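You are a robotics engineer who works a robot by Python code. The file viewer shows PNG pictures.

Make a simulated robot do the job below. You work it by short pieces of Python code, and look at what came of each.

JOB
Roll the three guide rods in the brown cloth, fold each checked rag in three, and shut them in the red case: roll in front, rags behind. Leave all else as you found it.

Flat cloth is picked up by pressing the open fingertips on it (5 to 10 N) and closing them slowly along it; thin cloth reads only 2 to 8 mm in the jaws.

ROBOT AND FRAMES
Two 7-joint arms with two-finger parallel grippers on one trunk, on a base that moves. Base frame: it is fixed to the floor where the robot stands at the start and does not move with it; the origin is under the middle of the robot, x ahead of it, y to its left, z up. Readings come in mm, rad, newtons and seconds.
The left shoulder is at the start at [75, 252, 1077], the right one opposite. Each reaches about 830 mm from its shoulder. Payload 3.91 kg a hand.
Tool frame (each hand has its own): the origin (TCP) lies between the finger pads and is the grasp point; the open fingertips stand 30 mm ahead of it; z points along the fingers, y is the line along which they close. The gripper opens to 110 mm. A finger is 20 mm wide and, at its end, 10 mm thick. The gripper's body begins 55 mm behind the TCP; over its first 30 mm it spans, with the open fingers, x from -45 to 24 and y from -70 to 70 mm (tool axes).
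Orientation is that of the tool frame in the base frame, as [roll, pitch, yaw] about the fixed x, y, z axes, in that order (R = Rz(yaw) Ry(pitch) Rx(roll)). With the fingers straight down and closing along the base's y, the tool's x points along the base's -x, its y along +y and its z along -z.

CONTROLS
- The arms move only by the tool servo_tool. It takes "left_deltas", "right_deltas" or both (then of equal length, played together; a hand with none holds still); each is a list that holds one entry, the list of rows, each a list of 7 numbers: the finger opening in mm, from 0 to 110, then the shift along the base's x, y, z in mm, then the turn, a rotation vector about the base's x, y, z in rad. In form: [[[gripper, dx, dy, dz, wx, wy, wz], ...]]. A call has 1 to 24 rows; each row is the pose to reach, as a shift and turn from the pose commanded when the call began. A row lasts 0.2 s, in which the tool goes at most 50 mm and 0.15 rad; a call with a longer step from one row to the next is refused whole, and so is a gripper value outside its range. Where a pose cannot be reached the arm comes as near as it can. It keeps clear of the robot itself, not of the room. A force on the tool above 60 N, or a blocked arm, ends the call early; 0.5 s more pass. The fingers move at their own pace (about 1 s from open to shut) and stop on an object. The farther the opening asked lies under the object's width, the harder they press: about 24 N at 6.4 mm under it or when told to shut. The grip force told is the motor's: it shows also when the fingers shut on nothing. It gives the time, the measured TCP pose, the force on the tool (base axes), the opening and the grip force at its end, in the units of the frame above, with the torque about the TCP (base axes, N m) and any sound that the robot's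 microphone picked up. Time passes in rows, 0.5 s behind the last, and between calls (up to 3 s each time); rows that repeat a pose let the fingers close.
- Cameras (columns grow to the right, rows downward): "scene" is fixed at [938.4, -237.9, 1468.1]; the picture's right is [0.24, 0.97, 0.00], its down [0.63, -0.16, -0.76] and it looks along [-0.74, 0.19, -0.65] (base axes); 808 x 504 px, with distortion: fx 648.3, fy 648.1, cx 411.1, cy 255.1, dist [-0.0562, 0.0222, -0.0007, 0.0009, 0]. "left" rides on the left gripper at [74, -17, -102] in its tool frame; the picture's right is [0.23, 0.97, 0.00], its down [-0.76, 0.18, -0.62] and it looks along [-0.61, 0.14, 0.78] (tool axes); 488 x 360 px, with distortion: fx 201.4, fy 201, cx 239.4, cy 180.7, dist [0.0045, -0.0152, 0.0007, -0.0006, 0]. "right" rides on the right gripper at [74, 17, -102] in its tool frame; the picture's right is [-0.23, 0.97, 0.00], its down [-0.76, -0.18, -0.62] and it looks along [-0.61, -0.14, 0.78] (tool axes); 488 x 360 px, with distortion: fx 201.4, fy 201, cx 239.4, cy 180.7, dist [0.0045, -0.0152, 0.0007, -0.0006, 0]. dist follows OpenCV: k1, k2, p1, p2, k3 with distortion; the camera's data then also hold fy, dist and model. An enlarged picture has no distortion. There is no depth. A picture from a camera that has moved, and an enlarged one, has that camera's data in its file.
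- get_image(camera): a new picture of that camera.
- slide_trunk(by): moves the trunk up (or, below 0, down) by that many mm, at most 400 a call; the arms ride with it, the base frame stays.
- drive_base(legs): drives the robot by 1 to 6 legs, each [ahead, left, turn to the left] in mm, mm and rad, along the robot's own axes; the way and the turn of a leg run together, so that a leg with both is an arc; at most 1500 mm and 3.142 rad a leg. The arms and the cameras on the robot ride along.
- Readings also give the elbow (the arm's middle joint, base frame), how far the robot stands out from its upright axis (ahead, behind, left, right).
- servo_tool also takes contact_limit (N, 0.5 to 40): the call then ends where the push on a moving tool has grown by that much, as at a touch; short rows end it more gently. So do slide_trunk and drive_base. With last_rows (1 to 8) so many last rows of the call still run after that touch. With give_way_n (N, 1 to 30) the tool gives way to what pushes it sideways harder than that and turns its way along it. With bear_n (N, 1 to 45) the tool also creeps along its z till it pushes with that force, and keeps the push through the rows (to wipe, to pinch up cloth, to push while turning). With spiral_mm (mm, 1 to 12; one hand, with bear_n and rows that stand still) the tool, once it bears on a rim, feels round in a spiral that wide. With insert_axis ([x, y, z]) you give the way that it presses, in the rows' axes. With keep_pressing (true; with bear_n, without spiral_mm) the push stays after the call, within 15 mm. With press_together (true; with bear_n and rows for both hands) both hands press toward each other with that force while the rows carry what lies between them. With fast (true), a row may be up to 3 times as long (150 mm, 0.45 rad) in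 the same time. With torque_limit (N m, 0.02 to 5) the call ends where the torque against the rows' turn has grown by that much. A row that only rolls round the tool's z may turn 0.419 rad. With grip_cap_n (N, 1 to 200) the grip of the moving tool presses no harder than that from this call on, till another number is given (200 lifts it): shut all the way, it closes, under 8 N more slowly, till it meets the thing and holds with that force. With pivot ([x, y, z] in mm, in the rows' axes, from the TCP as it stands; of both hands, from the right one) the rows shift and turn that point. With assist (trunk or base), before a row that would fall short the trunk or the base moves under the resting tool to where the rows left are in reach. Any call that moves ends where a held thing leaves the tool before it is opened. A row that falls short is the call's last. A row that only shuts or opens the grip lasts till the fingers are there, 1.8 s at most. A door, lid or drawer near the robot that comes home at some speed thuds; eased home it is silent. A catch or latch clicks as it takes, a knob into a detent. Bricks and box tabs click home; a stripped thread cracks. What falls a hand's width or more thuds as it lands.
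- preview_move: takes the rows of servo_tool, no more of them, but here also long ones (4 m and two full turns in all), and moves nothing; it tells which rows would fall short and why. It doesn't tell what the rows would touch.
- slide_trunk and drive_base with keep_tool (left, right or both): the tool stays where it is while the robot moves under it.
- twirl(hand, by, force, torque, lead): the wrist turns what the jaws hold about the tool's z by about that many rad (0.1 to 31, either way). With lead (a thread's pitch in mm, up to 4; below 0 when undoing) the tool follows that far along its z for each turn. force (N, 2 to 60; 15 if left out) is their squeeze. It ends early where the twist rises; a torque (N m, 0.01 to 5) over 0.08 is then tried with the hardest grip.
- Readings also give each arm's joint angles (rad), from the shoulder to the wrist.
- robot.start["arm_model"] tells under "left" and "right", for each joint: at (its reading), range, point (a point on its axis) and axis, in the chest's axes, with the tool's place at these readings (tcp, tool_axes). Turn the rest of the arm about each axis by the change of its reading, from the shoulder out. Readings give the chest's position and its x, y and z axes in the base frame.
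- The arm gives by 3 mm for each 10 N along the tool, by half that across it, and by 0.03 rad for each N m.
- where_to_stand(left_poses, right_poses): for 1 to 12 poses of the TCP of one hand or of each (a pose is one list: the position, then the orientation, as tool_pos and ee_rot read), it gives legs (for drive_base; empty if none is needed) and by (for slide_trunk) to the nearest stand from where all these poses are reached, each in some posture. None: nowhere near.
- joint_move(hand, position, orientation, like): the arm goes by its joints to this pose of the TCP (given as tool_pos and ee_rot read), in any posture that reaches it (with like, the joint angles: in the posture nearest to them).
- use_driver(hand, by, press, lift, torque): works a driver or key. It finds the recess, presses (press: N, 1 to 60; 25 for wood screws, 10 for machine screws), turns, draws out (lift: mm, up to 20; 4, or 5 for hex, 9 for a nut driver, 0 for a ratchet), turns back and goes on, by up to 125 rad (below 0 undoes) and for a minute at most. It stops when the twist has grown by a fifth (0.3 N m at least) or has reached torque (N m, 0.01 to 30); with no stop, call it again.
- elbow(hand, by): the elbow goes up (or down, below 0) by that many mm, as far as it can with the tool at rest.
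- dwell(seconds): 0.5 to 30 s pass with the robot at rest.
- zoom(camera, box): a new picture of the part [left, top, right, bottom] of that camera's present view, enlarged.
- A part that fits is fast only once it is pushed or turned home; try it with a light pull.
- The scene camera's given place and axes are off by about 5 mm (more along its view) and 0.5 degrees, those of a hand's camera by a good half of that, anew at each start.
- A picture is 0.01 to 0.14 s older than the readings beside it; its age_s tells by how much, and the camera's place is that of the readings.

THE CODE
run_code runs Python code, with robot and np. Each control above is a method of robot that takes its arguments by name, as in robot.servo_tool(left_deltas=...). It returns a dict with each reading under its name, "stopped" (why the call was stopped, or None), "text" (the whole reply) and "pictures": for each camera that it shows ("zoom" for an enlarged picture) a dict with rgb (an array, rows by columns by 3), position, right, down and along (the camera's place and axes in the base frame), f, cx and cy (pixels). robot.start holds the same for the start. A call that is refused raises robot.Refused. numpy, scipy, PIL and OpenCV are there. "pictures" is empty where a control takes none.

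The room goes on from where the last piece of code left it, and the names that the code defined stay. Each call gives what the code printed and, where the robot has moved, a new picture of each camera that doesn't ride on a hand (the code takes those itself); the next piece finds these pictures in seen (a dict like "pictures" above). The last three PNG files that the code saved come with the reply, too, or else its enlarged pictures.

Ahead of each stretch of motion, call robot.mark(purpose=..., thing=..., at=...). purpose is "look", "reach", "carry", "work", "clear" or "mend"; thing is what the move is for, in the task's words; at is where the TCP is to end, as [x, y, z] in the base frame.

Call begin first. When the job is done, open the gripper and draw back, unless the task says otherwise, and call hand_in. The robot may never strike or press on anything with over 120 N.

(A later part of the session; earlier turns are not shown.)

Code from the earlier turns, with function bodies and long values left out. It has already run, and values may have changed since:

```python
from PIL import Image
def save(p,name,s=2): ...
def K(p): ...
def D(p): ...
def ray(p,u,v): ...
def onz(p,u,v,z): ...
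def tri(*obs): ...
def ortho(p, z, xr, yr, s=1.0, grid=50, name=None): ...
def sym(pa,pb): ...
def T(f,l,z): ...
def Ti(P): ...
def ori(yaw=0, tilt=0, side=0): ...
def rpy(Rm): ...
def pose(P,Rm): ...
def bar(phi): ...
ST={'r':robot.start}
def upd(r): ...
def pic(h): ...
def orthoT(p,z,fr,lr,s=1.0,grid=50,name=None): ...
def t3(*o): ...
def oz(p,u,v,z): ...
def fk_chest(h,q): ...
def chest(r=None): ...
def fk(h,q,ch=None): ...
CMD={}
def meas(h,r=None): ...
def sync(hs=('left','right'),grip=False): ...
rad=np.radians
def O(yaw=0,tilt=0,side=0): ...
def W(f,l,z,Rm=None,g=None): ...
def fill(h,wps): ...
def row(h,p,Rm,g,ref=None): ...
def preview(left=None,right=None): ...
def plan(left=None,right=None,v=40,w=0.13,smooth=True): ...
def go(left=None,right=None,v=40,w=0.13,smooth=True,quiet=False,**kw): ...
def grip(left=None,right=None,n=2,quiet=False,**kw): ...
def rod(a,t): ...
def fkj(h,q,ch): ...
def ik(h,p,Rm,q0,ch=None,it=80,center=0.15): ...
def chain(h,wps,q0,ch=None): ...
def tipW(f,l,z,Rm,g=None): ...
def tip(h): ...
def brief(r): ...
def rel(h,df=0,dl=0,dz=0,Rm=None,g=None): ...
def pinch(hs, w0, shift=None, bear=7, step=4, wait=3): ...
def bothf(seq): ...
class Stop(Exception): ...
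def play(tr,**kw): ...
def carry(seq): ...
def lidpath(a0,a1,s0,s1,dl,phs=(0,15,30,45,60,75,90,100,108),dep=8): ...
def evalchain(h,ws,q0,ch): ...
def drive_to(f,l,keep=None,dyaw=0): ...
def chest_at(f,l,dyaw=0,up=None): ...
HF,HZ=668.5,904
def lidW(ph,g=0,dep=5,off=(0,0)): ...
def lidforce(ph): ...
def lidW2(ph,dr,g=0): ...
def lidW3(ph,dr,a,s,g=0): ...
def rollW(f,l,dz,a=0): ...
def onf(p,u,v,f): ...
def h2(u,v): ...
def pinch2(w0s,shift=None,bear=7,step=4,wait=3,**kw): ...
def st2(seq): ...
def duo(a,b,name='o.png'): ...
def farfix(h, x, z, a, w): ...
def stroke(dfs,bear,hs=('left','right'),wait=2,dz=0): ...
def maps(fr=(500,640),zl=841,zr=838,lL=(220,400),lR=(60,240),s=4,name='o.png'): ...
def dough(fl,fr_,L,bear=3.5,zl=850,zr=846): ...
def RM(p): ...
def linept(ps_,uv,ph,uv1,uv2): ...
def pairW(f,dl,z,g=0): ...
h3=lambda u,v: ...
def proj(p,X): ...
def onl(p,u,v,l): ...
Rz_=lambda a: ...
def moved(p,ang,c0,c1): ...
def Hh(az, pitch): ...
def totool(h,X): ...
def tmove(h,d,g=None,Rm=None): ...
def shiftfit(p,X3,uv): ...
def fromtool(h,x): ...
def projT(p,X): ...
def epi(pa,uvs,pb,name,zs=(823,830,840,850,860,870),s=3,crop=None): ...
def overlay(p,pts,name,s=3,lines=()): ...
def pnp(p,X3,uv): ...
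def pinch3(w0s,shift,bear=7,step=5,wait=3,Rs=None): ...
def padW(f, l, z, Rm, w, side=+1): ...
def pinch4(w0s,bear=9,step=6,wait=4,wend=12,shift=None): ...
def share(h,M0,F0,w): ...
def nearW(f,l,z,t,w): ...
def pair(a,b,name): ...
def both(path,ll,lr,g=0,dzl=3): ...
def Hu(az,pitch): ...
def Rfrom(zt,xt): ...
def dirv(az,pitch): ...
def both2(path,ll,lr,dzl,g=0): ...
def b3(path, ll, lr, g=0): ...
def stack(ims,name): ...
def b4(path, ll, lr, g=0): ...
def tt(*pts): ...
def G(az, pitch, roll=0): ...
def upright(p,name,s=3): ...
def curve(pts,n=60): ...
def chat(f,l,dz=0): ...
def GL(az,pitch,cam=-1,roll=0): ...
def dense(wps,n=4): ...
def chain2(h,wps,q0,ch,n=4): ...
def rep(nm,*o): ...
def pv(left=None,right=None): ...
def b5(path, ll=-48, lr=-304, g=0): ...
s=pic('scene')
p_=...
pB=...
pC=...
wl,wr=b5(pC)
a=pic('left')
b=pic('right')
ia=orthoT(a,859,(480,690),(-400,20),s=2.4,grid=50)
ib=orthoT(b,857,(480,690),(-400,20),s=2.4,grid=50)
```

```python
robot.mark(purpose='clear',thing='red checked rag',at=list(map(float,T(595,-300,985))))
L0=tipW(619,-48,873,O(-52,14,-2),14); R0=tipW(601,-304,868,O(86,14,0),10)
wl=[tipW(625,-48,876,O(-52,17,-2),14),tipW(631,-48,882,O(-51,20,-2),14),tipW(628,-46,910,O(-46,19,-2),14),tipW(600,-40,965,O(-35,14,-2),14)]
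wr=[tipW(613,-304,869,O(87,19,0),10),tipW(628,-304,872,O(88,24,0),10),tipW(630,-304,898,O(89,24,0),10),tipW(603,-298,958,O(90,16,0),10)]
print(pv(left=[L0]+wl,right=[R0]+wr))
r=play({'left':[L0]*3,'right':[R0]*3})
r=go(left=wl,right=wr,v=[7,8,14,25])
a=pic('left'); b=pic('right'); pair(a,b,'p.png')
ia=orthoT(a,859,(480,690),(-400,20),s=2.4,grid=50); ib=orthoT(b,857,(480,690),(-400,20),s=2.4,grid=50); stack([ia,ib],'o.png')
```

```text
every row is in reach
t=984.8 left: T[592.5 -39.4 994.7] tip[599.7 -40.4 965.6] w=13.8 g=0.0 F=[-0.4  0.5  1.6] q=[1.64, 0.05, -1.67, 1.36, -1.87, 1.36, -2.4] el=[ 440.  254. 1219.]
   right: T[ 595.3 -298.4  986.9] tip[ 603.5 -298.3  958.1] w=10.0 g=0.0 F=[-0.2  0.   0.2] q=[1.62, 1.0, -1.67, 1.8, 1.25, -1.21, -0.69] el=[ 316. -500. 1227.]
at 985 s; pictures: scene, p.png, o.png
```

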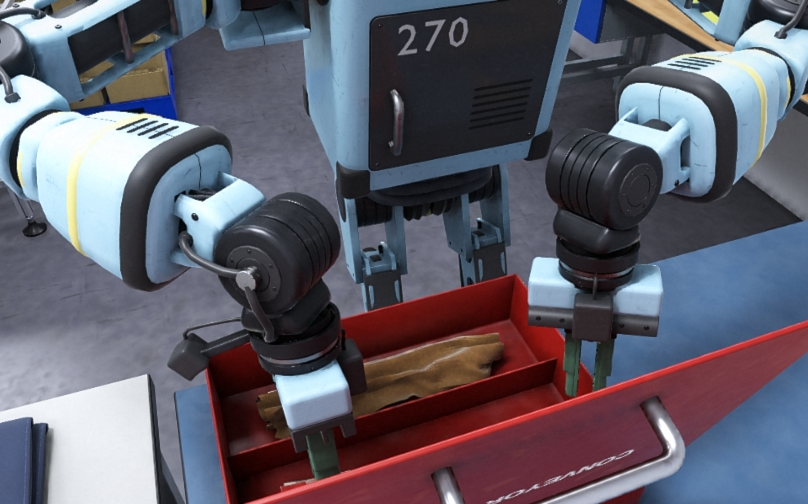

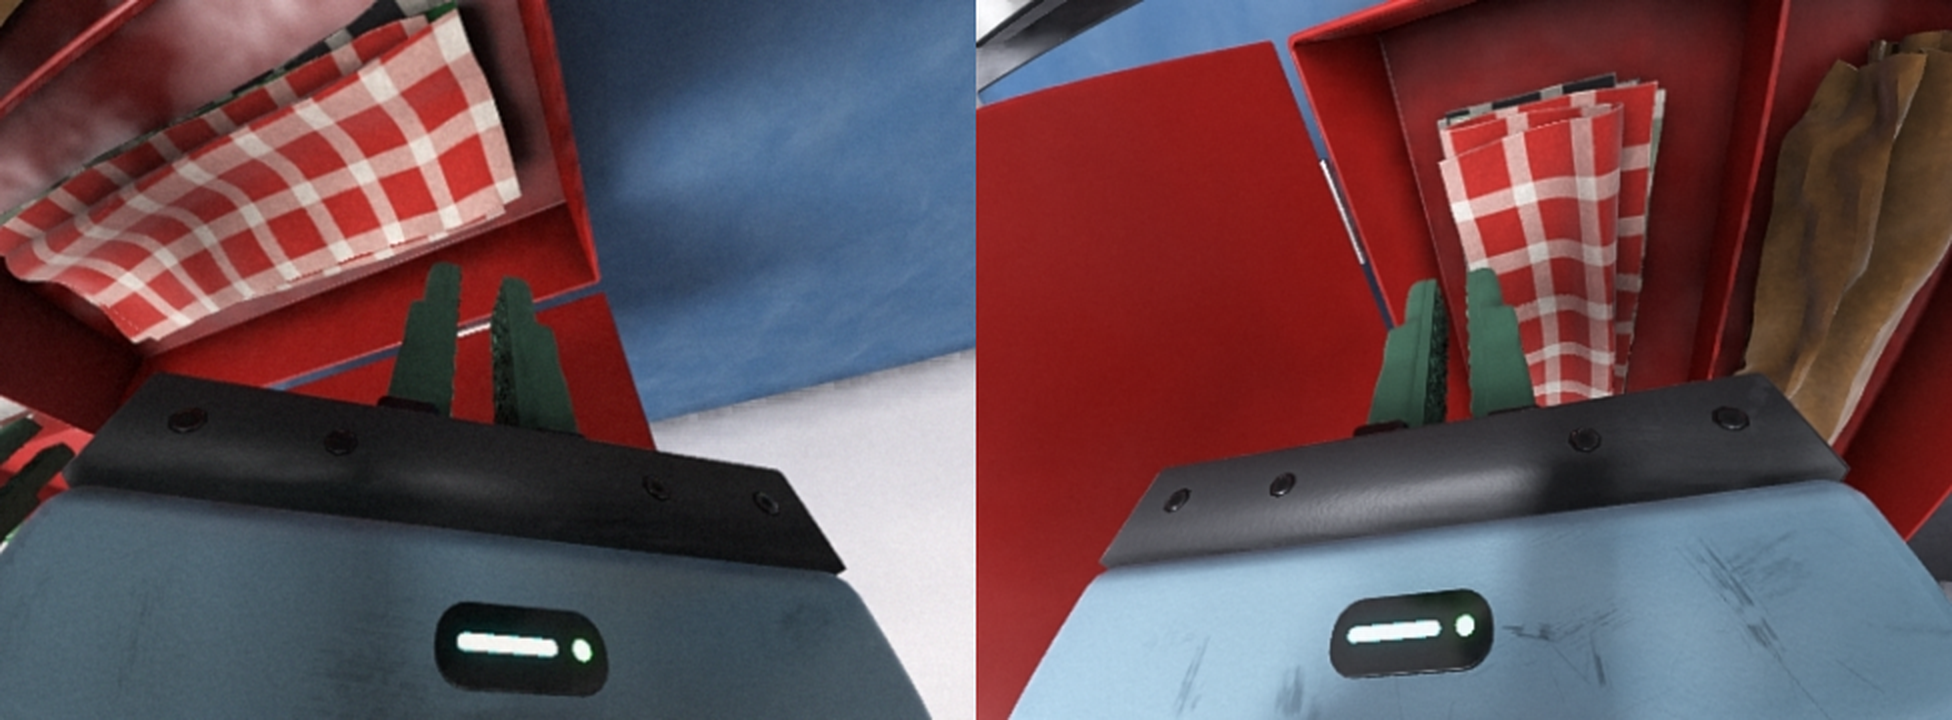

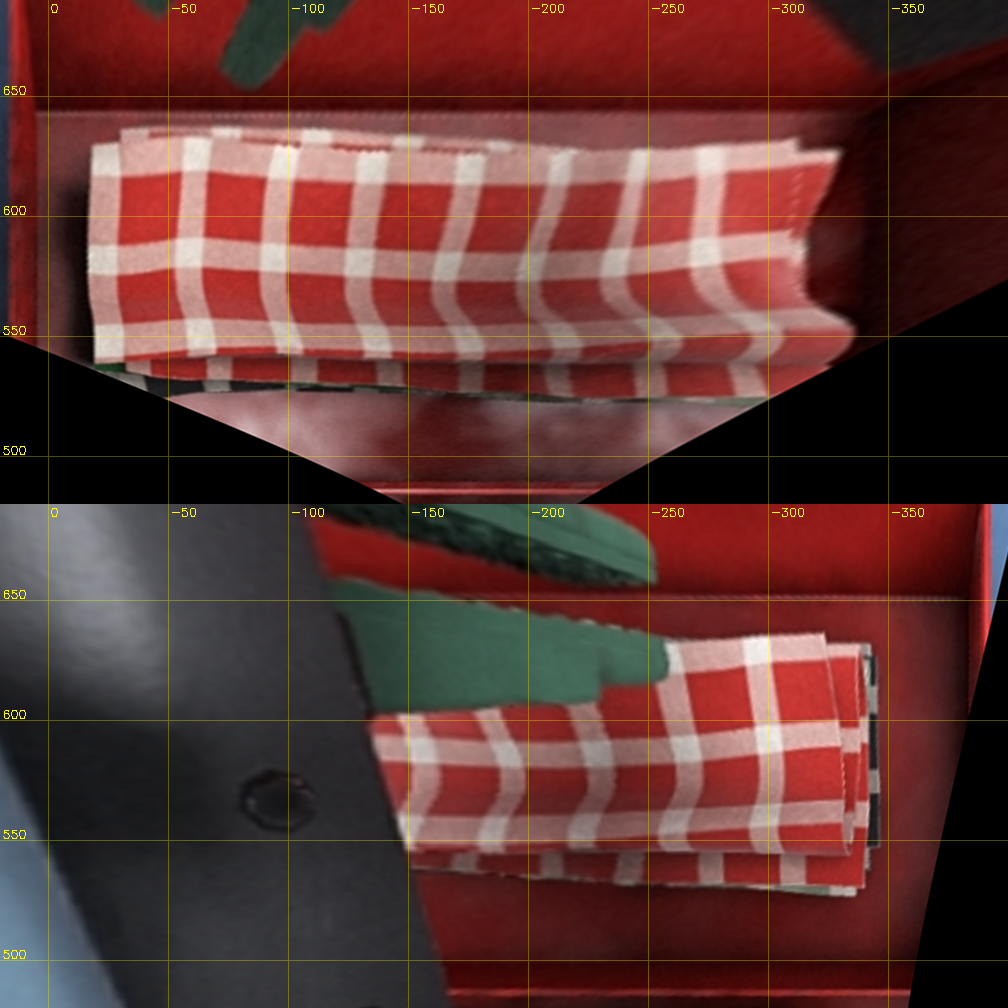

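```python
rb=Ti([*ST['r']['robot x, y, heading'][:2],0]); print(rb)
dF,dL=247-rb[0],201-rb[1]
wl=[tipW(565,30,1025,O(-15,10,-2),60),tipW(490,190,1060,O(5,8,0),100)]
wr=[tipW(600,-325,1090,O(90,8,4),23),W(776-dF,-196-dL,1255,O(90,-3,10),23)]
print(Ti(wr[-1][0]))
print(pv(left=wl,right=wr))
qR=np.array(ST['r']['right_joint angles'])
q=chain2('right',[CMD['right']]+wr,qR,chest())
ws=[W(776,-196,1255,O(90,-3,10),23),lidW3(104,10,-10,12),lidW3(88,8,-5,12),lidW3(70,5,-3,20),lidW3(45,3,-1,30),lidW3(20,1,0,30),lidW3(0,0,0,30)]
chain2('right',ws,q,chat(247,201));
```

```text
[97.97965098 11.28574297  0.        ]
[ 626.97965098 -385.71425703 1255.        ]
every row is in reach
   [ 600. -325. 1090.] [ 1.84  1.02 -1.56  1.68  1.61 -1.52 -0.9 ] err 0 margin 0.49 [ 311. -506. 1275.]
   [ 625. -381. 1225.] [ 2.29  0.77 -2.01  1.03  2.11 -1.76 -1.34] err 0 margin 0.25 [ 337. -451. 1378.]
   [ 772. -185. 1131.] [ 2.07  0.79 -1.94  1.04  2.08 -1.72 -1.36] err 0 margin 0.29 [ 504. -265. 1328.]
   [ 700. -185. 1149.] [ 2.15  1.08 -1.83  1.52  1.98 -1.69 -1.13] err 0 margin 0.32 [ 430. -329. 1319.]
   [ 617. -181. 1144.] [ 1.91  1.38 -1.48  1.85  2.01 -1.69 -1.03] err 0 margin 0.32 [ 352. -370. 1272.]
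   [ 512. -178. 1098.] [ 1.07  1.84 -0.91  2.17  2.22 -1.33 -1.27] err 0 margin 0.34 [ 221. -376. 1307.]
   [ 438. -178. 1011.] [ 1.14  2.03 -1.36  2.35  2.09 -1.04 -1.47] err 0 margin 0.16 [ 165. -361. 1326.]
   [ 409. -177.  924.] [ 0.85  1.95 -1.48  2.31  2.   -0.7  -1.62] err 0 margin 0.20 [ 202. -369. 1329.]
at 985 s; pictures: scene
```

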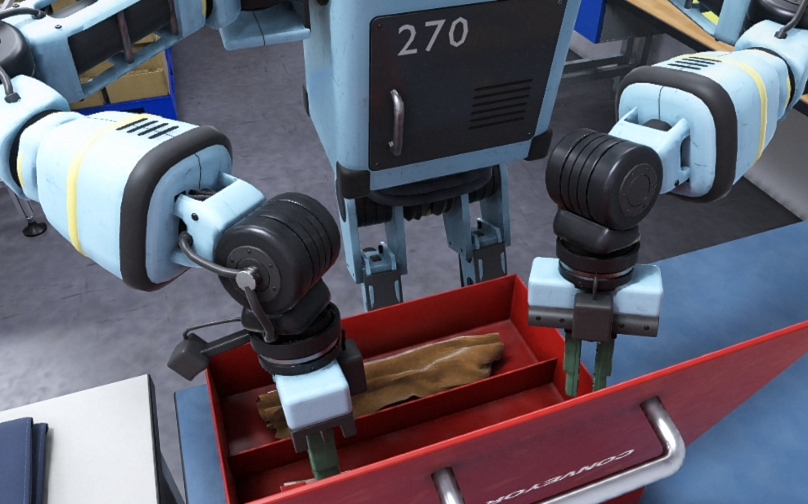

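```python
robot.mark(purpose='reach',thing='lid of the red case',at=list(map(float,T(775.7,-190.7,1160.8))))
r=go(left=wl,right=wr,v=40)
a=pic('left'); b=pic('right'); pair(a,b,'p.png')
print(r['stands out'])
```

```text
t=987.5 left: T[ 485.6  189.8 1089.8] tip[ 489.8  189.8 1060.1] w=99.9 g=0.1 F=[-0.5  0.7  1.6] q=[1.76, 0.79, -1.52, 2.14, -1.66, 1.58, -1.71] el=[ 362.  482. 1263.]
   right: T[ 627.5 -385.6 1255.5] tip[ 625.9 -380.3 1226. ] w=23.0 g=0.1 F=[ 0.1  0.3 -0.3] q=[2.04, 0.8, -1.49, 1.02, 1.79, -1.94, -1.27] el=[ 352. -456. 1332.]
[590.0, 280.0, 530.0, 540.0]
at 988 s; pictures: scene, p.png
```

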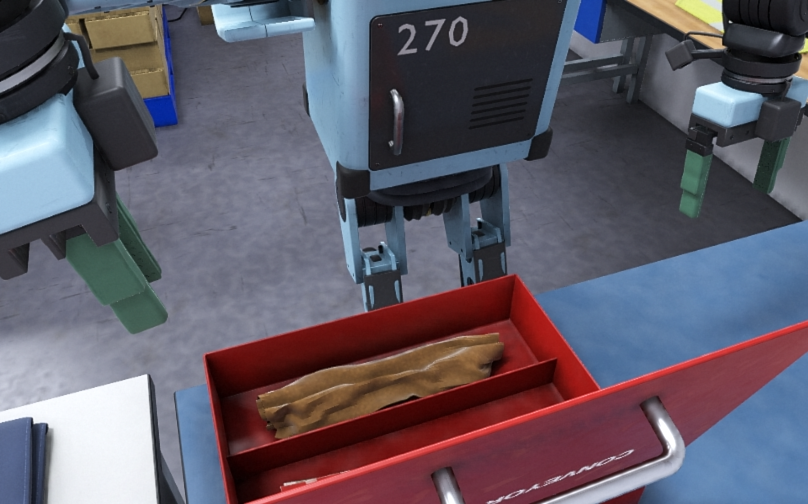

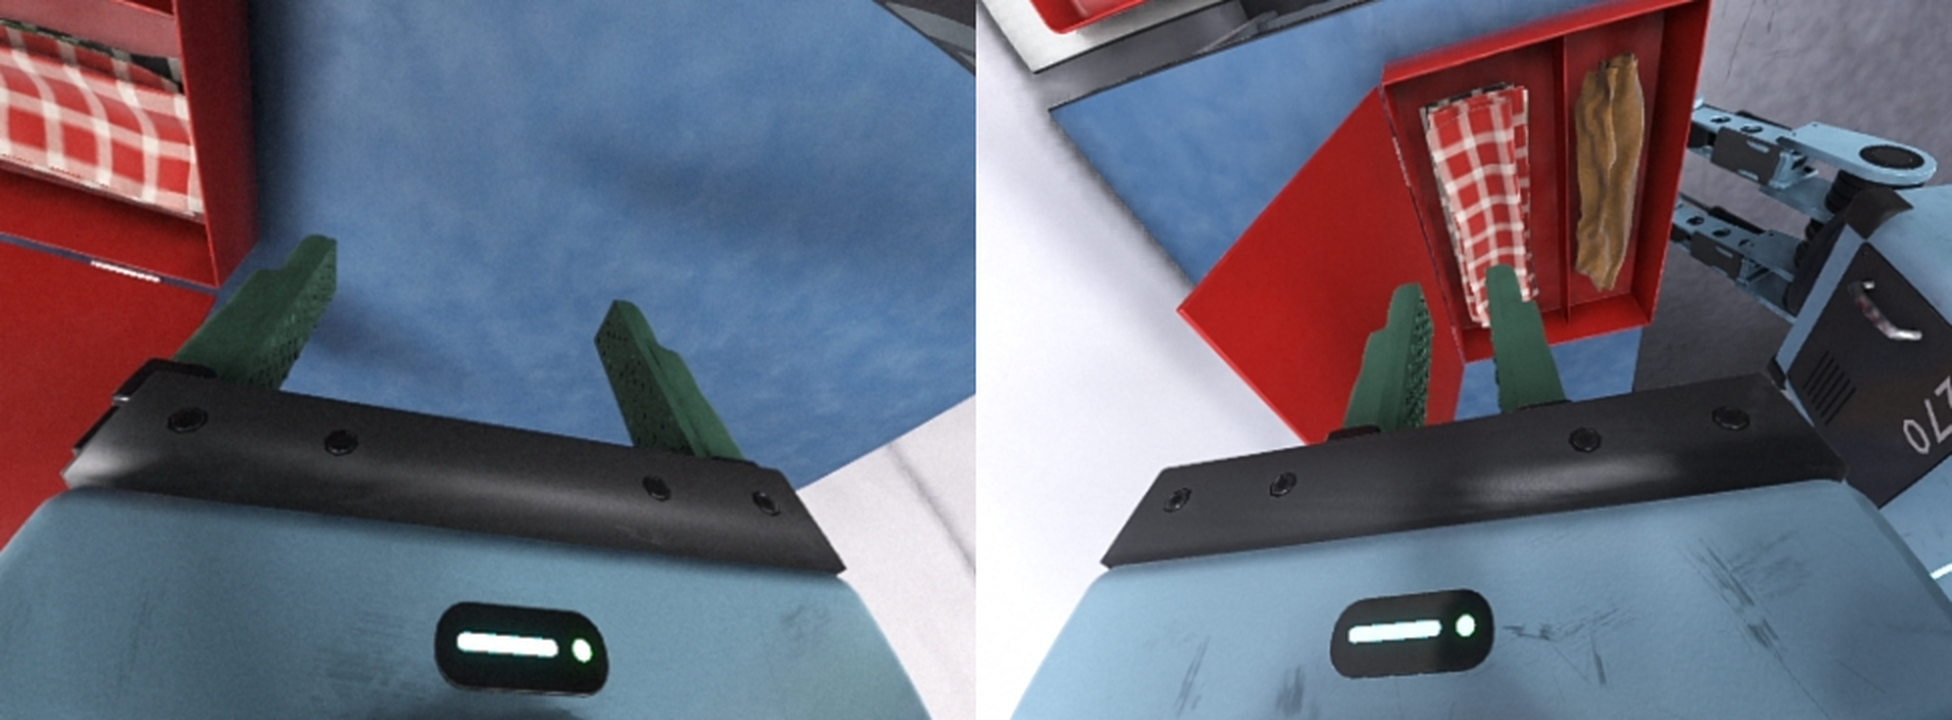

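```python
zb=robot.zoom(camera='right',box=[190,10,390,170])['pictures']['zoom']; save(zb,'zb.png',3)
cands=[]
def walk(nm,o,depth=0):
    if isinstance(o,dict):
        if 'rgb' in o and 'along' in o: cands.append((nm,o))
        elif depth<3:
            for k,v in list(o.items()):
                if isinstance(v,(dict,list)): walk(nm+'.'+str(k),v,depth+1)
    elif isinstance(o,list) and depth<2 and len(o)<50:
        for i,v in enumerate(o):
            if isinstance(v,dict): walk(nm+'[%d]'%i,v,depth+1)
for k,v in list(globals().items()):
    if not k.startswith('__') and isinstance(v,(dict,list)) and k!='cands': walk(k,v)
walk('start',robot.start)
X=T(850,-800,830); out=[]
for nm,p in cands:
    d=X-np.array(p['position']); z_=d@np.array(p['along'])
    if z_>50:
        u=p['cx']+p['f']*(d@np.array(p['right']))/z_; v=p['cy']+p['f']*(d@np.array(p['down']))/z_
        H_,W_=p['rgb'].shape[:2]
        if 0<u<W_ and 0<v<H_: out.append((round(p['f']/np.linalg.norm(d),2),nm,int(u),int(v)))
print(len(cands),sorted(out,reverse=True)[:20])
```

```text
82 [(np.float64(0.36), 'zl3', 463, 1), (np.float64(0.31), 'zl1b', 154, 59), (np.float64(0.31), 'zl1', 154, 59), (np.float64(0.26), 'start.pictures.right', 167, 274), (np.float64(0.26), 'R.pictures.right', 167, 274), (np.float64(0.26), 'P0.right', 167, 274), (np.float64(0.2), 'R1', 30, 272), (np.float64(0.12), 'pl1', 204, 41), (np.float64(0.12), 'a3', 393, 288), (np.float64(0.11), 'a7', 134, 82), (np.float64(0.11), 'a6', 136, 80), (np.float64(0.11), 'a5', 90, 137)]
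at 988 s; pictures: zb.png
```

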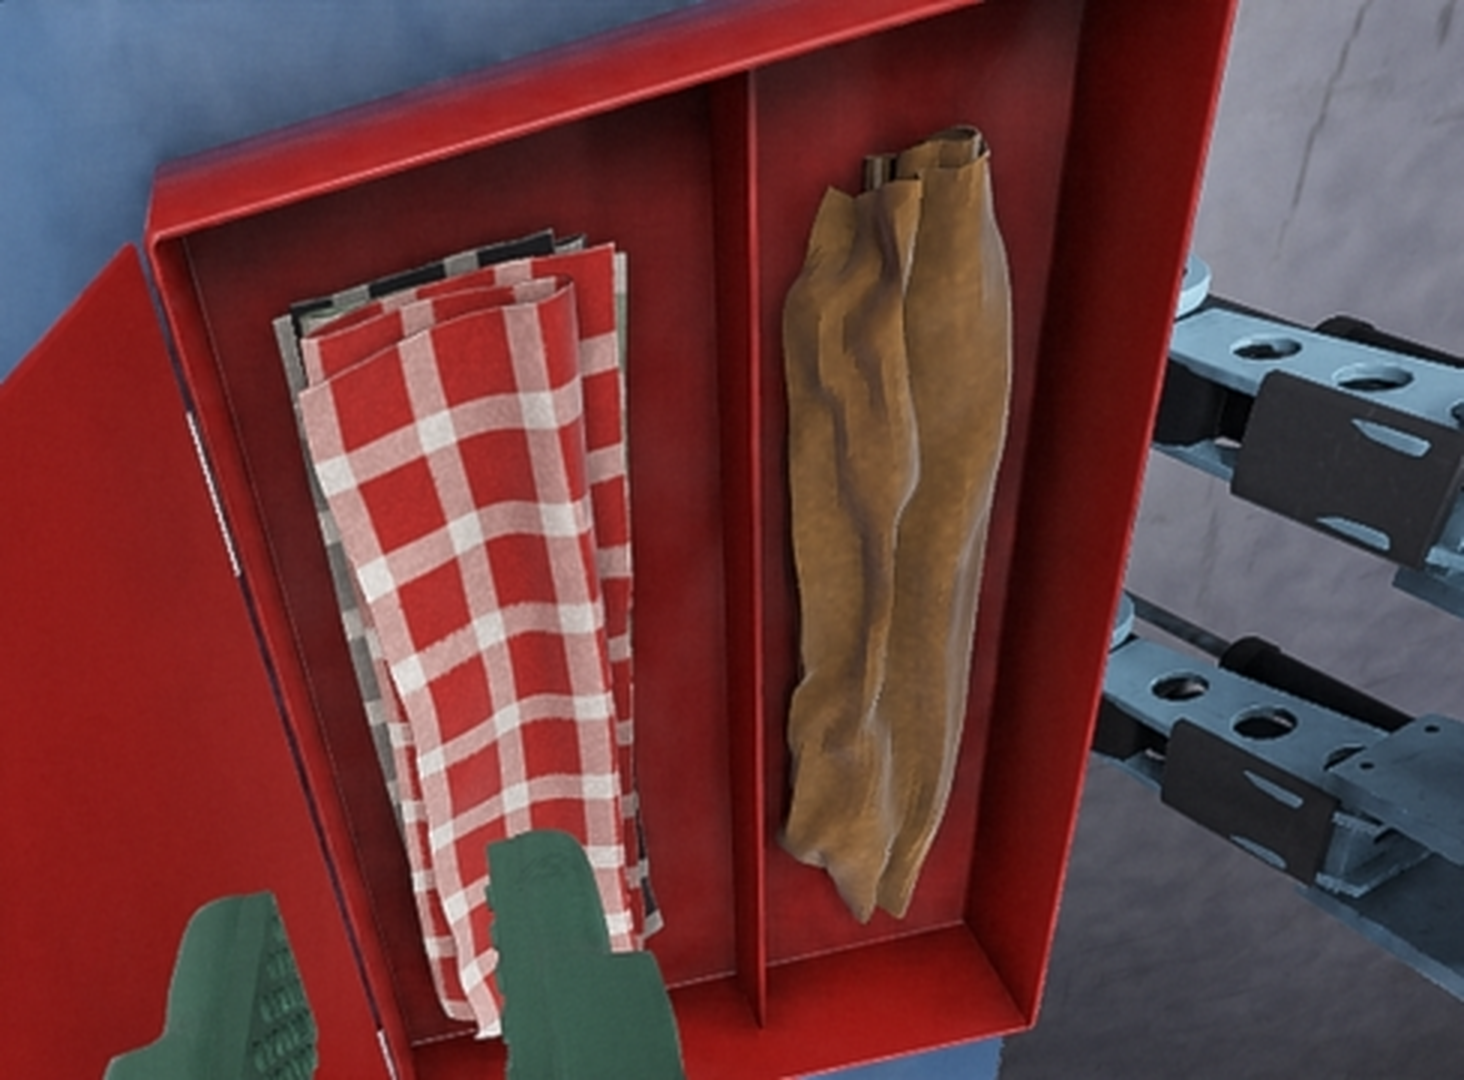

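```python
dd=dict(cands)
save(dd['zl3'],'v1.png',2); save(dd['zl1'],'v2.png',2); save(dd['start.pictures.right'],'v3.png',2)
```

```text
at 988 s; pictures: v1.png, v2.png, v3.png
```

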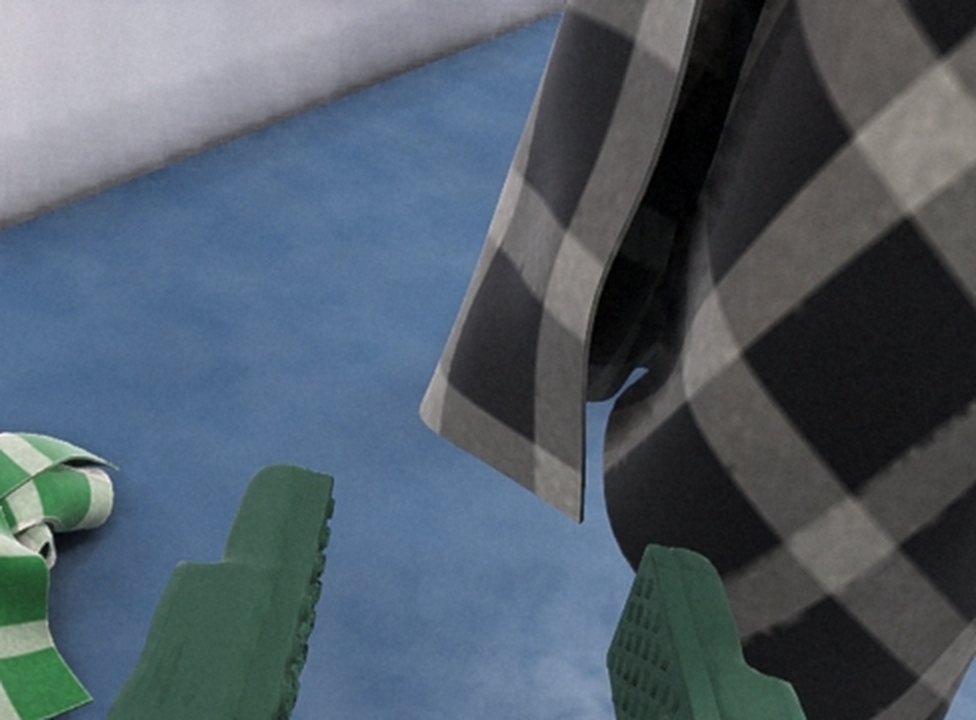

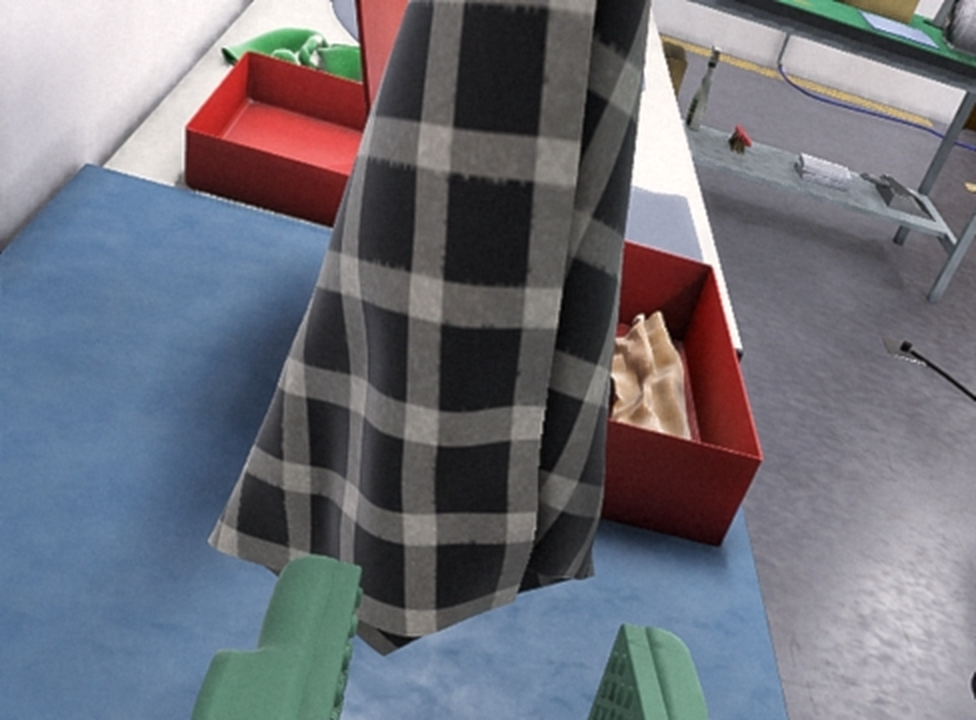

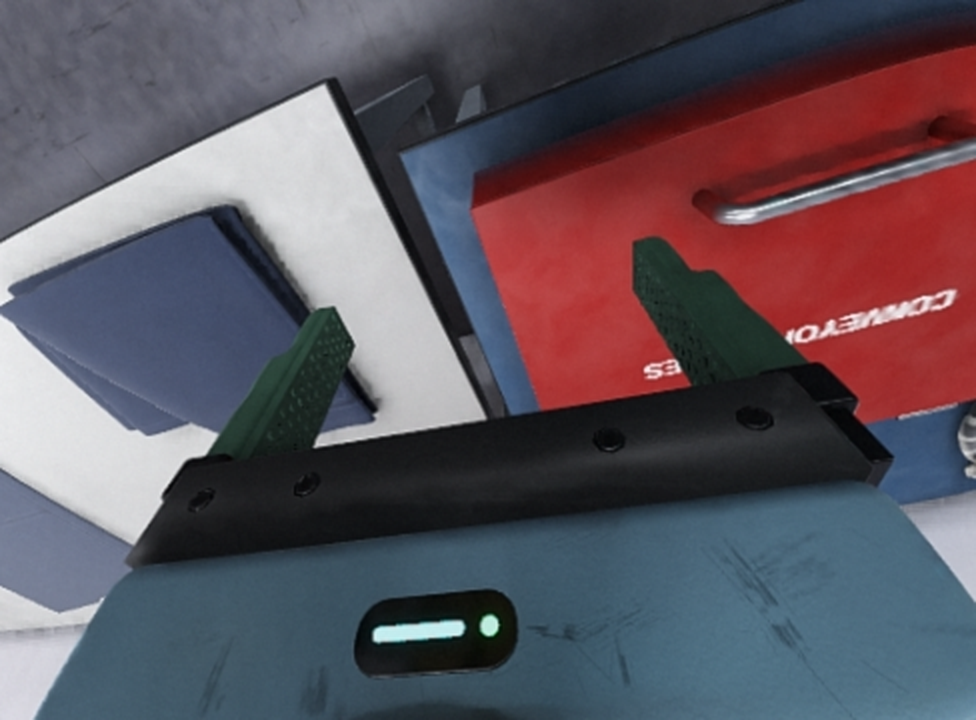

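```python
r=drive_to(245,200)
b=pic('right'); save(b,'p.png',2); s=pic('scene')
zs=robot.zoom(camera='scene',box=[400,330,720,504])['pictures']['zoom']; save(zs,'zs.png',1)
```

```text
base [253. 203.] 0.111 stopped: None
t=990.4 left: T[ 636.8  379.4 1090.1] tip[ 641.   379.5 1060.4] w=99.9 g=0.1 F=[-0.6  0.5  1.7] q=[1.76, 0.79, -1.52, 2.14, -1.66, 1.58, -1.71] el=[ 513.  672. 1263.]
   right: T[ 779.9 -195.3 1255.3] tip[ 778.2 -190.1 1225.8] w=23.0 g=0.1 F=[ 0.1  0.1 -0.4] q=[2.03, 0.8, -1.49, 1.02, 1.8, -1.94, -1.27] el=[ 504. -266. 1332.]
at 990 s; pictures: scene, p.png, zs.png
```

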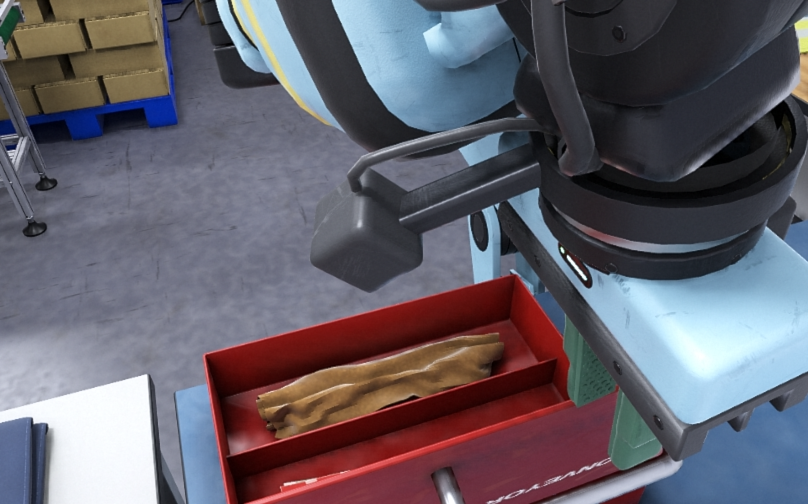

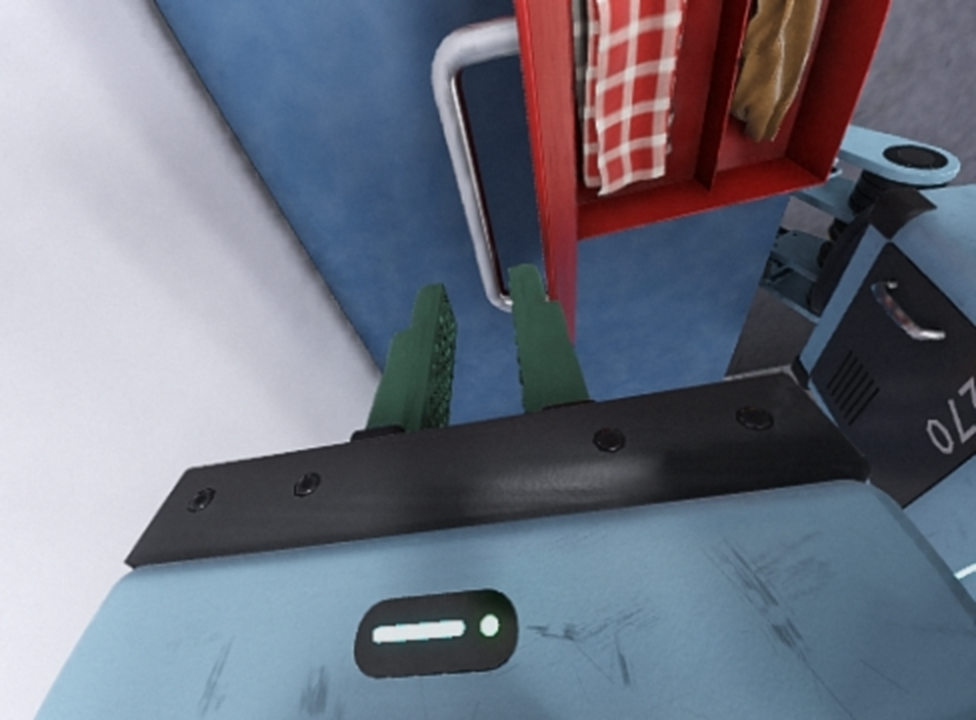

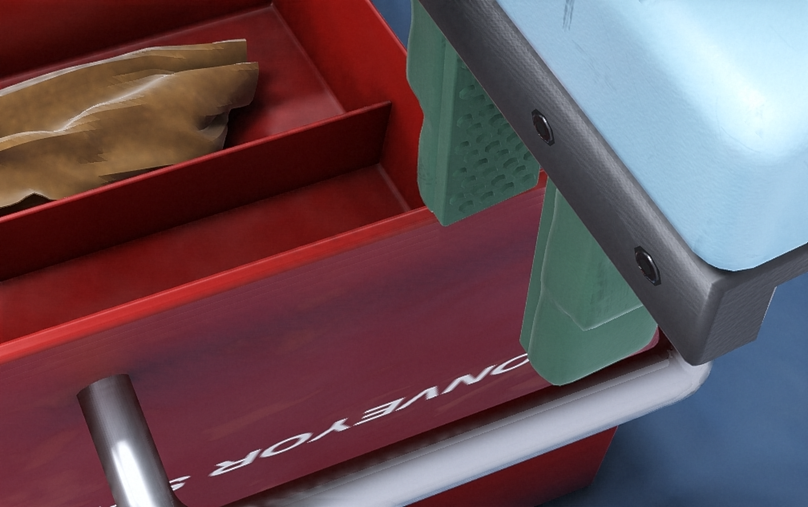

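```python
print('bar model',Ti(bar(rad(104))).round(1),Ti(lidW3(104,10,-10,12)[0]).round(1))
for u,v in [(448,90),(465,170),(482,250)]:
    print([oz(b,u/2,v/2,z).tolist() for z in (1140,1148,1156)])
print('lid top',[oz(b,u/2,v/2,1195).tolist() for u,v in [(517,20),(530,140),(542,250)]])
rep('bend',(b,447,50,2),(s,455,512,1)) if False else None
# scene: bar centre line
for u,v in [(350,497),(500,437),(640,385)]:
    print('scene',[oz(zs,u,v,z).tolist() for z in (1140,1148,1156)])
```

```text
bar model [ 772.2 -186.  1146.1] [ 777.  -191.  1160.1]
[[773.7, -235.6, 1140.0], [773.5, -237.6, 1148.0], [773.3, -239.5, 1156.0]]
[[774.6, -200.8, 1140.0], [774.4, -204.1, 1148.0], [774.1, -207.4, 1156.0]]
[[775.8, -154.2, 1140.0], [775.5, -159.3, 1148.0], [775.2, -164.4, 1156.0]]
lid top [[748.2, -261.3, 1195.0], [748.5, -227.9, 1195.0], [748.7, -182.5, 1195.0]]
scene [[772.3, -210.1, 1140.0], [775.7, -213.1, 1148.0], [779.0, -216.1, 1156.0]]
scene [[771.4, -172.5, 1140.0], [774.8, -176.4, 1148.0], [778.1, -180.3, 1156.0]]
scene [[771.4, -135.8, 1140.0], [774.7, -140.6, 1148.0], [778.1, -145.4, 1156.0]]
at 990 s; pictures: none, as the robot has not moved
```

```python
G0=lidW3(104.3,10,-10,12,24); print(Ti(G0[0]))
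pre=(G0[0]-50*G0[1][:,2],G0[1],24)
arc=[lidW3(p,dr,a_,s_) for p,dr,a_,s_ in [(96,10,-7,12),(88,9,-5,12),(78,7,-4,15),(66,5,-3,22),(54,3.5,-2,28),(36,3,-1,30),(18,1.5,0,30),(6,0.5,0,30),(0,0,0,30)]]
print(pv(right=[pre,G0]+arc))
r=go(right=[pre],v=18,w=0.08,quiet=True)
r=go(right=[G0],v=10,contact_limit=5)
b=pic('right'); save(b,'p.png',2)
```

```text
[ 778.2741356  -191.02376523 1159.55716908]
every row is in reach
t=994.6 left: T[ 636.6  379.9 1090.1] tip[ 640.9  379.9 1060.4] w=99.9 g=0.0 F=[-0.7  0.8  1.9] q=[1.76, 0.79, -1.53, 2.14, -1.66, 1.58, -1.71] el=[ 512.  672. 1263.]
   right: T[ 778.7 -191.8 1159.9] tip[ 773.6 -185.6 1131. ] w=23.0 g=0.0 F=[-0.1  0.6 -0.3] q=[1.86, 0.82, -1.52, 1.04, 1.83, -1.86, -1.3] el=[ 510. -271. 1289.]
at 995 s; pictures: scene, p.png
```

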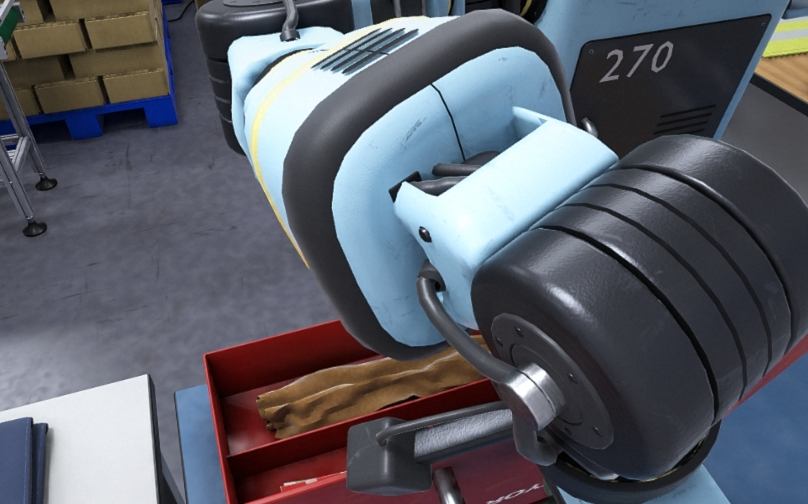

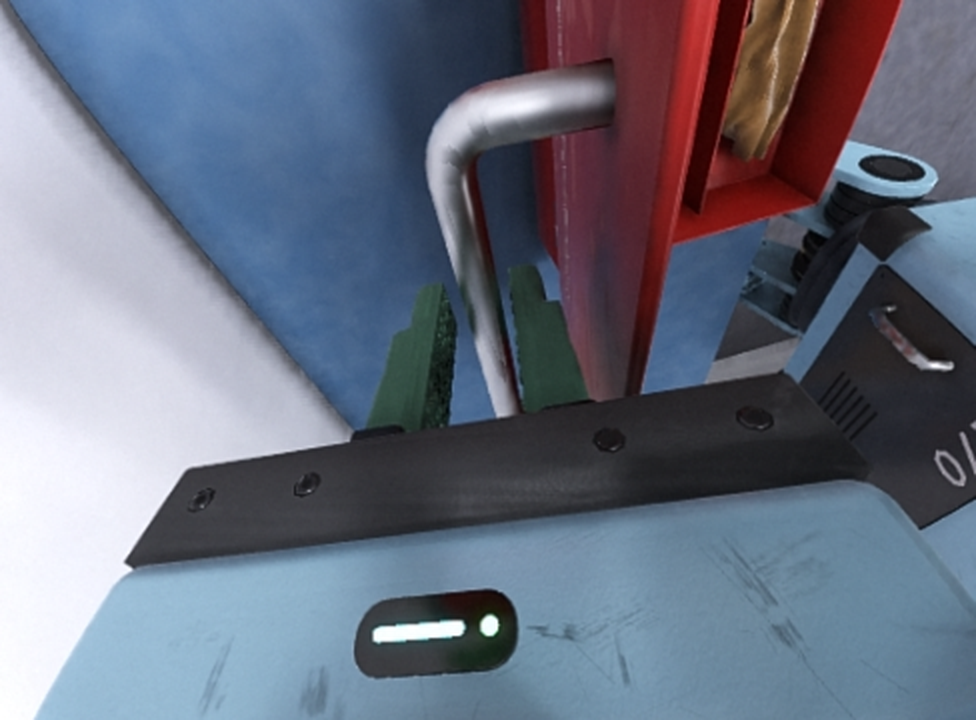

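```python
print([onl(b,545/2,103/2,l).tolist() for l in (-245,-251)])
G1=lidW3(104.2,4,-10,12,23)
r=go(right=[G1],v=6,contact_limit=5,quiet=True)
r=grip(right=0,n=2,grip_cap_n=16)
robot.mark(purpose='work',thing='shut the lid of the red case',at=list(map(float,lidW3(0,0,0,30)[0])))
r=go(right=[lidW3(p,4,a_,s_) for p,a_,s_ in [(96,-7,12),(88,-5,12),(78,-4,15)]],v=18)
print(lidforce(78))
```

```text
[[745.1, -245.0, 1134.9], [750.2, -251.0, 1151.6]]
t=996.5 left: T[ 636.1  379.8 1090.2] tip[ 640.4  379.8 1060.5] w=99.9 g=0.2 F=[-0.8  0.6  1.8] q=[1.76, 0.79, -1.53, 2.14, -1.66, 1.58, -1.71] el=[ 512.  672. 1263.]
   right: T[ 774.1 -191.8 1154. ] tip[ 768.9 -185.6 1125.1] w=12.7 g=13.8 F=[-6.4  1.3 -0.3] q=[1.85, 0.84, -1.52, 1.07, 1.83, -1.85, -1.28] el=[ 506. -275. 1285.]
t=998.3 left: T[ 636.6  380.  1089.9] tip[ 640.9  380.  1060.2] w=99.9 g=0.0 F=[-0.6  0.3  1.5] q=[1.76, 0.79, -1.53, 2.14, -1.66, 1.58, -1.71] el=[ 512.  672. 1263.]
   right: T[ 655.4 -191.8 1174.8] tip[ 653.3 -184.  1145.9] w=12.4 g=14.1 F=[-1.3  1.4 -1.2] q=[1.84, 1.25, -1.4, 1.73, 1.92, -1.77, -1.01] el=[ 395. -356. 1274.]
(np.float64(-1.1370695642919315), np.float64(-1.3160336449905197))
at 998 s; pictures: scene
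```

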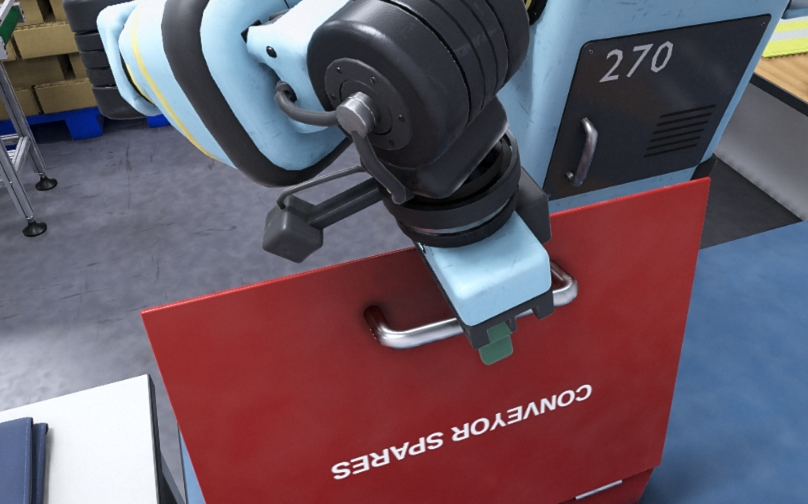

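```python
seq=[lidW3(p,dr,a_,s_) for p,dr,a_,s_ in [(66,3.5,-3,22),(54,3,-2,28),(40,2.5,-1,30),(28,2,0,30)]]
print(pv(right=seq+[lidW3(14,1,0,30),lidW3(0,0,0,30)]))
r=go(right=seq,v=22,w=0.08); print(lidforce(28))
```

```text
every row is in reach
t=1001.1 left: T[ 637.   379.8 1089.8] tip[ 641.3  379.8 1060.1] w=99.9 g=0.1 F=[-0.7  0.6  1.7] q=[1.76, 0.79, -1.53, 2.14, -1.66, 1.58, -1.71] el=[ 513.  672. 1263.]
   right: T[ 457.4 -192.4 1066.8] tip[ 457.5 -177.3 1040.9] w=11.9 g=14.6 F=[-0.1  3.2 -5.3] q=[1.73, 1.98, -1.66, 2.33, 2.02, -1.34, -1.28] el=[ 159. -367. 1251.]
(np.float64(-3.149524224392383), np.float64(-4.263242804637004))
at 1001 s; pictures: scene
```

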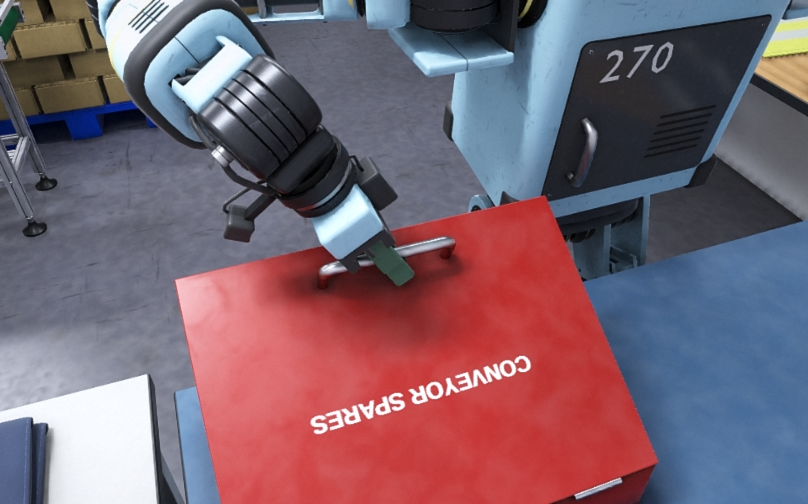

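```python
r=go(right=[lidW3(16,1.3,0,30),lidW3(5,0.5,0,30)],v=[20,14],quiet=True); print(lidforce(5))
r=go(right=[lidW3(0,0,0,30),lidW3(-2,0,0,30)],v=4,contact_limit=7)
p,Rm=meas('right'); b_=Ti(p+5*Rm[:,2]); print('angle',np.degrees(np.arctan2(b_[2]-HZ,-(b_[0]-HF)))-9.2, lidforce(0))
print([x for x in r['text'].split('\n') if 'sound' in x or 'heard' in x or 'click' in x or 'thud' in x])
b=pic('right'); save(b,'p.png',2)
```

```text
(np.float64(-2.298704338432633), np.float64(-4.988533751132987))
STOPPED stopped in row 9 (right hand): the force on the tool changed by as much as was asked; the commanded pose now l
t=1005.2 left: T[ 636.8  379.6 1089.7] tip[ 641.   379.7 1060. ] w=99.9 g=0.1 F=[-0.4  0.3  2.2] q=[1.76, 0.79, -1.53, 2.14, -1.66, 1.58, -1.71] el=[ 513.  672. 1263.]
   right: T[ 409.1 -193.   948.7] tip[ 409.2 -177.9  922.8] w=11.9 g=14.7 F=[ 0.6  0.6 -3.5] q=[1.62, 2.02, -2.04, 2.31, 1.78, -1.01, -1.48] el=[ 144. -362. 1252.]
angle -0.3517800631187118 (np.float64(-1.1215832176910459), np.float64(-3.3639529420133276))
[]
at 1005 s; pictures: scene, p.png
```

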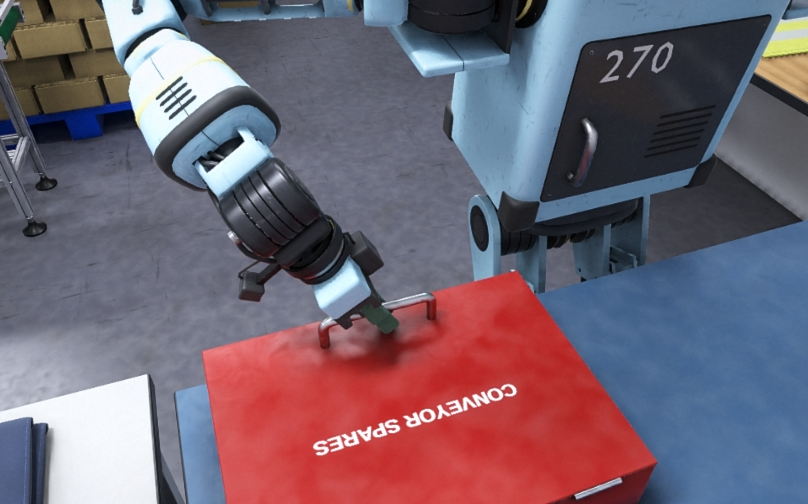

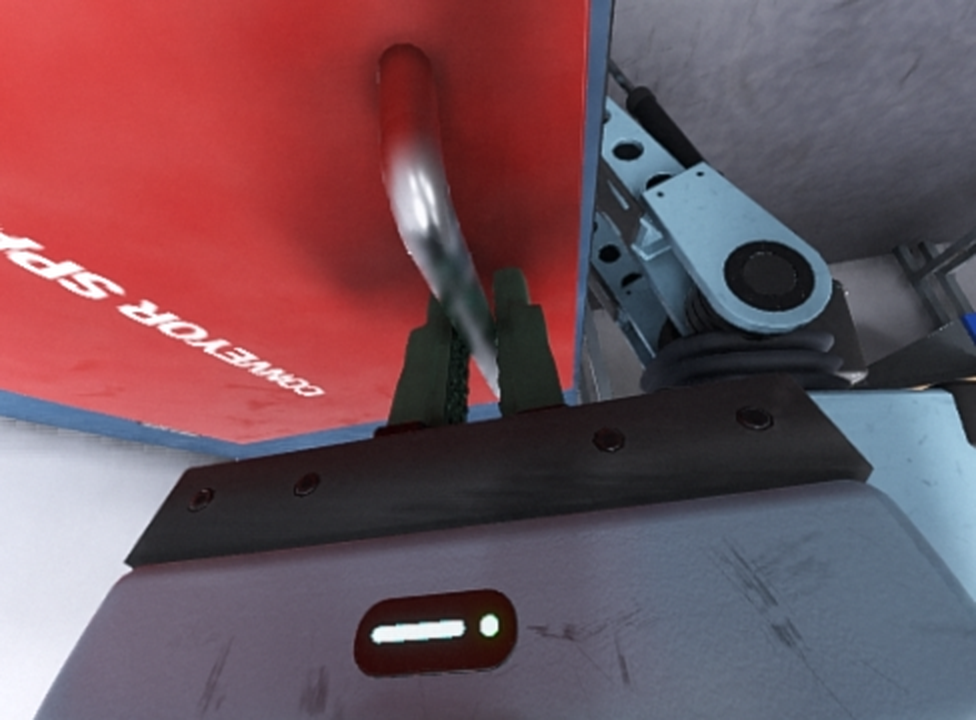

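```python
p,Rm=meas('right')
Wend=W(450,-290,1120,O(90,0,28),100)
robot.mark(purpose='clear',thing='lid of the red case',at=list(map(float,Wend[0])))
seq=[(p-60*Rm[:,2],Rm,60),Wend]
print(pv(right=seq))
r=play({'right':[(p-np.array([0,0,1.2]),Rm,40)]*2},grip_cap_n=200)
r=go(right=seq,v=[22,35])
s=pic('scene'); s0=robot.start['pictures']['scene']
Image.fromarray(np.hstack([s0['rgb'][230:504,150:700],s['rgb'][230:504,150:700]]).astype(np.uint8)).resize((2200,548),Image.LANCZOS).save('cmp.png')
a=pic('left'); b=pic('right'); pair(a,b,'p.png')
```

```text
every row is in reach
t=1008.3 left: T[ 636.7  379.8 1089.9] tip[ 641.   379.9 1060.2] w=99.9 g=0.2 F=[-0.7  0.6  1.6] q=[1.77, 0.79, -1.52, 2.15, -1.65, 1.59, -1.7] el=[ 514.  673. 1261.]
   right: T[ 449.3 -290.3 1118.8] tip[ 449.3 -276.2 1092.3] w=99.9 g=0.1 F=[-0.1  0.2 -0.4] q=[1.68, 2.04, -1.43, 2.06, 2.13, -1.62, -1.51] el=[ 143. -361. 1263.]
at 1008 s; pictures: scene, p.png
```

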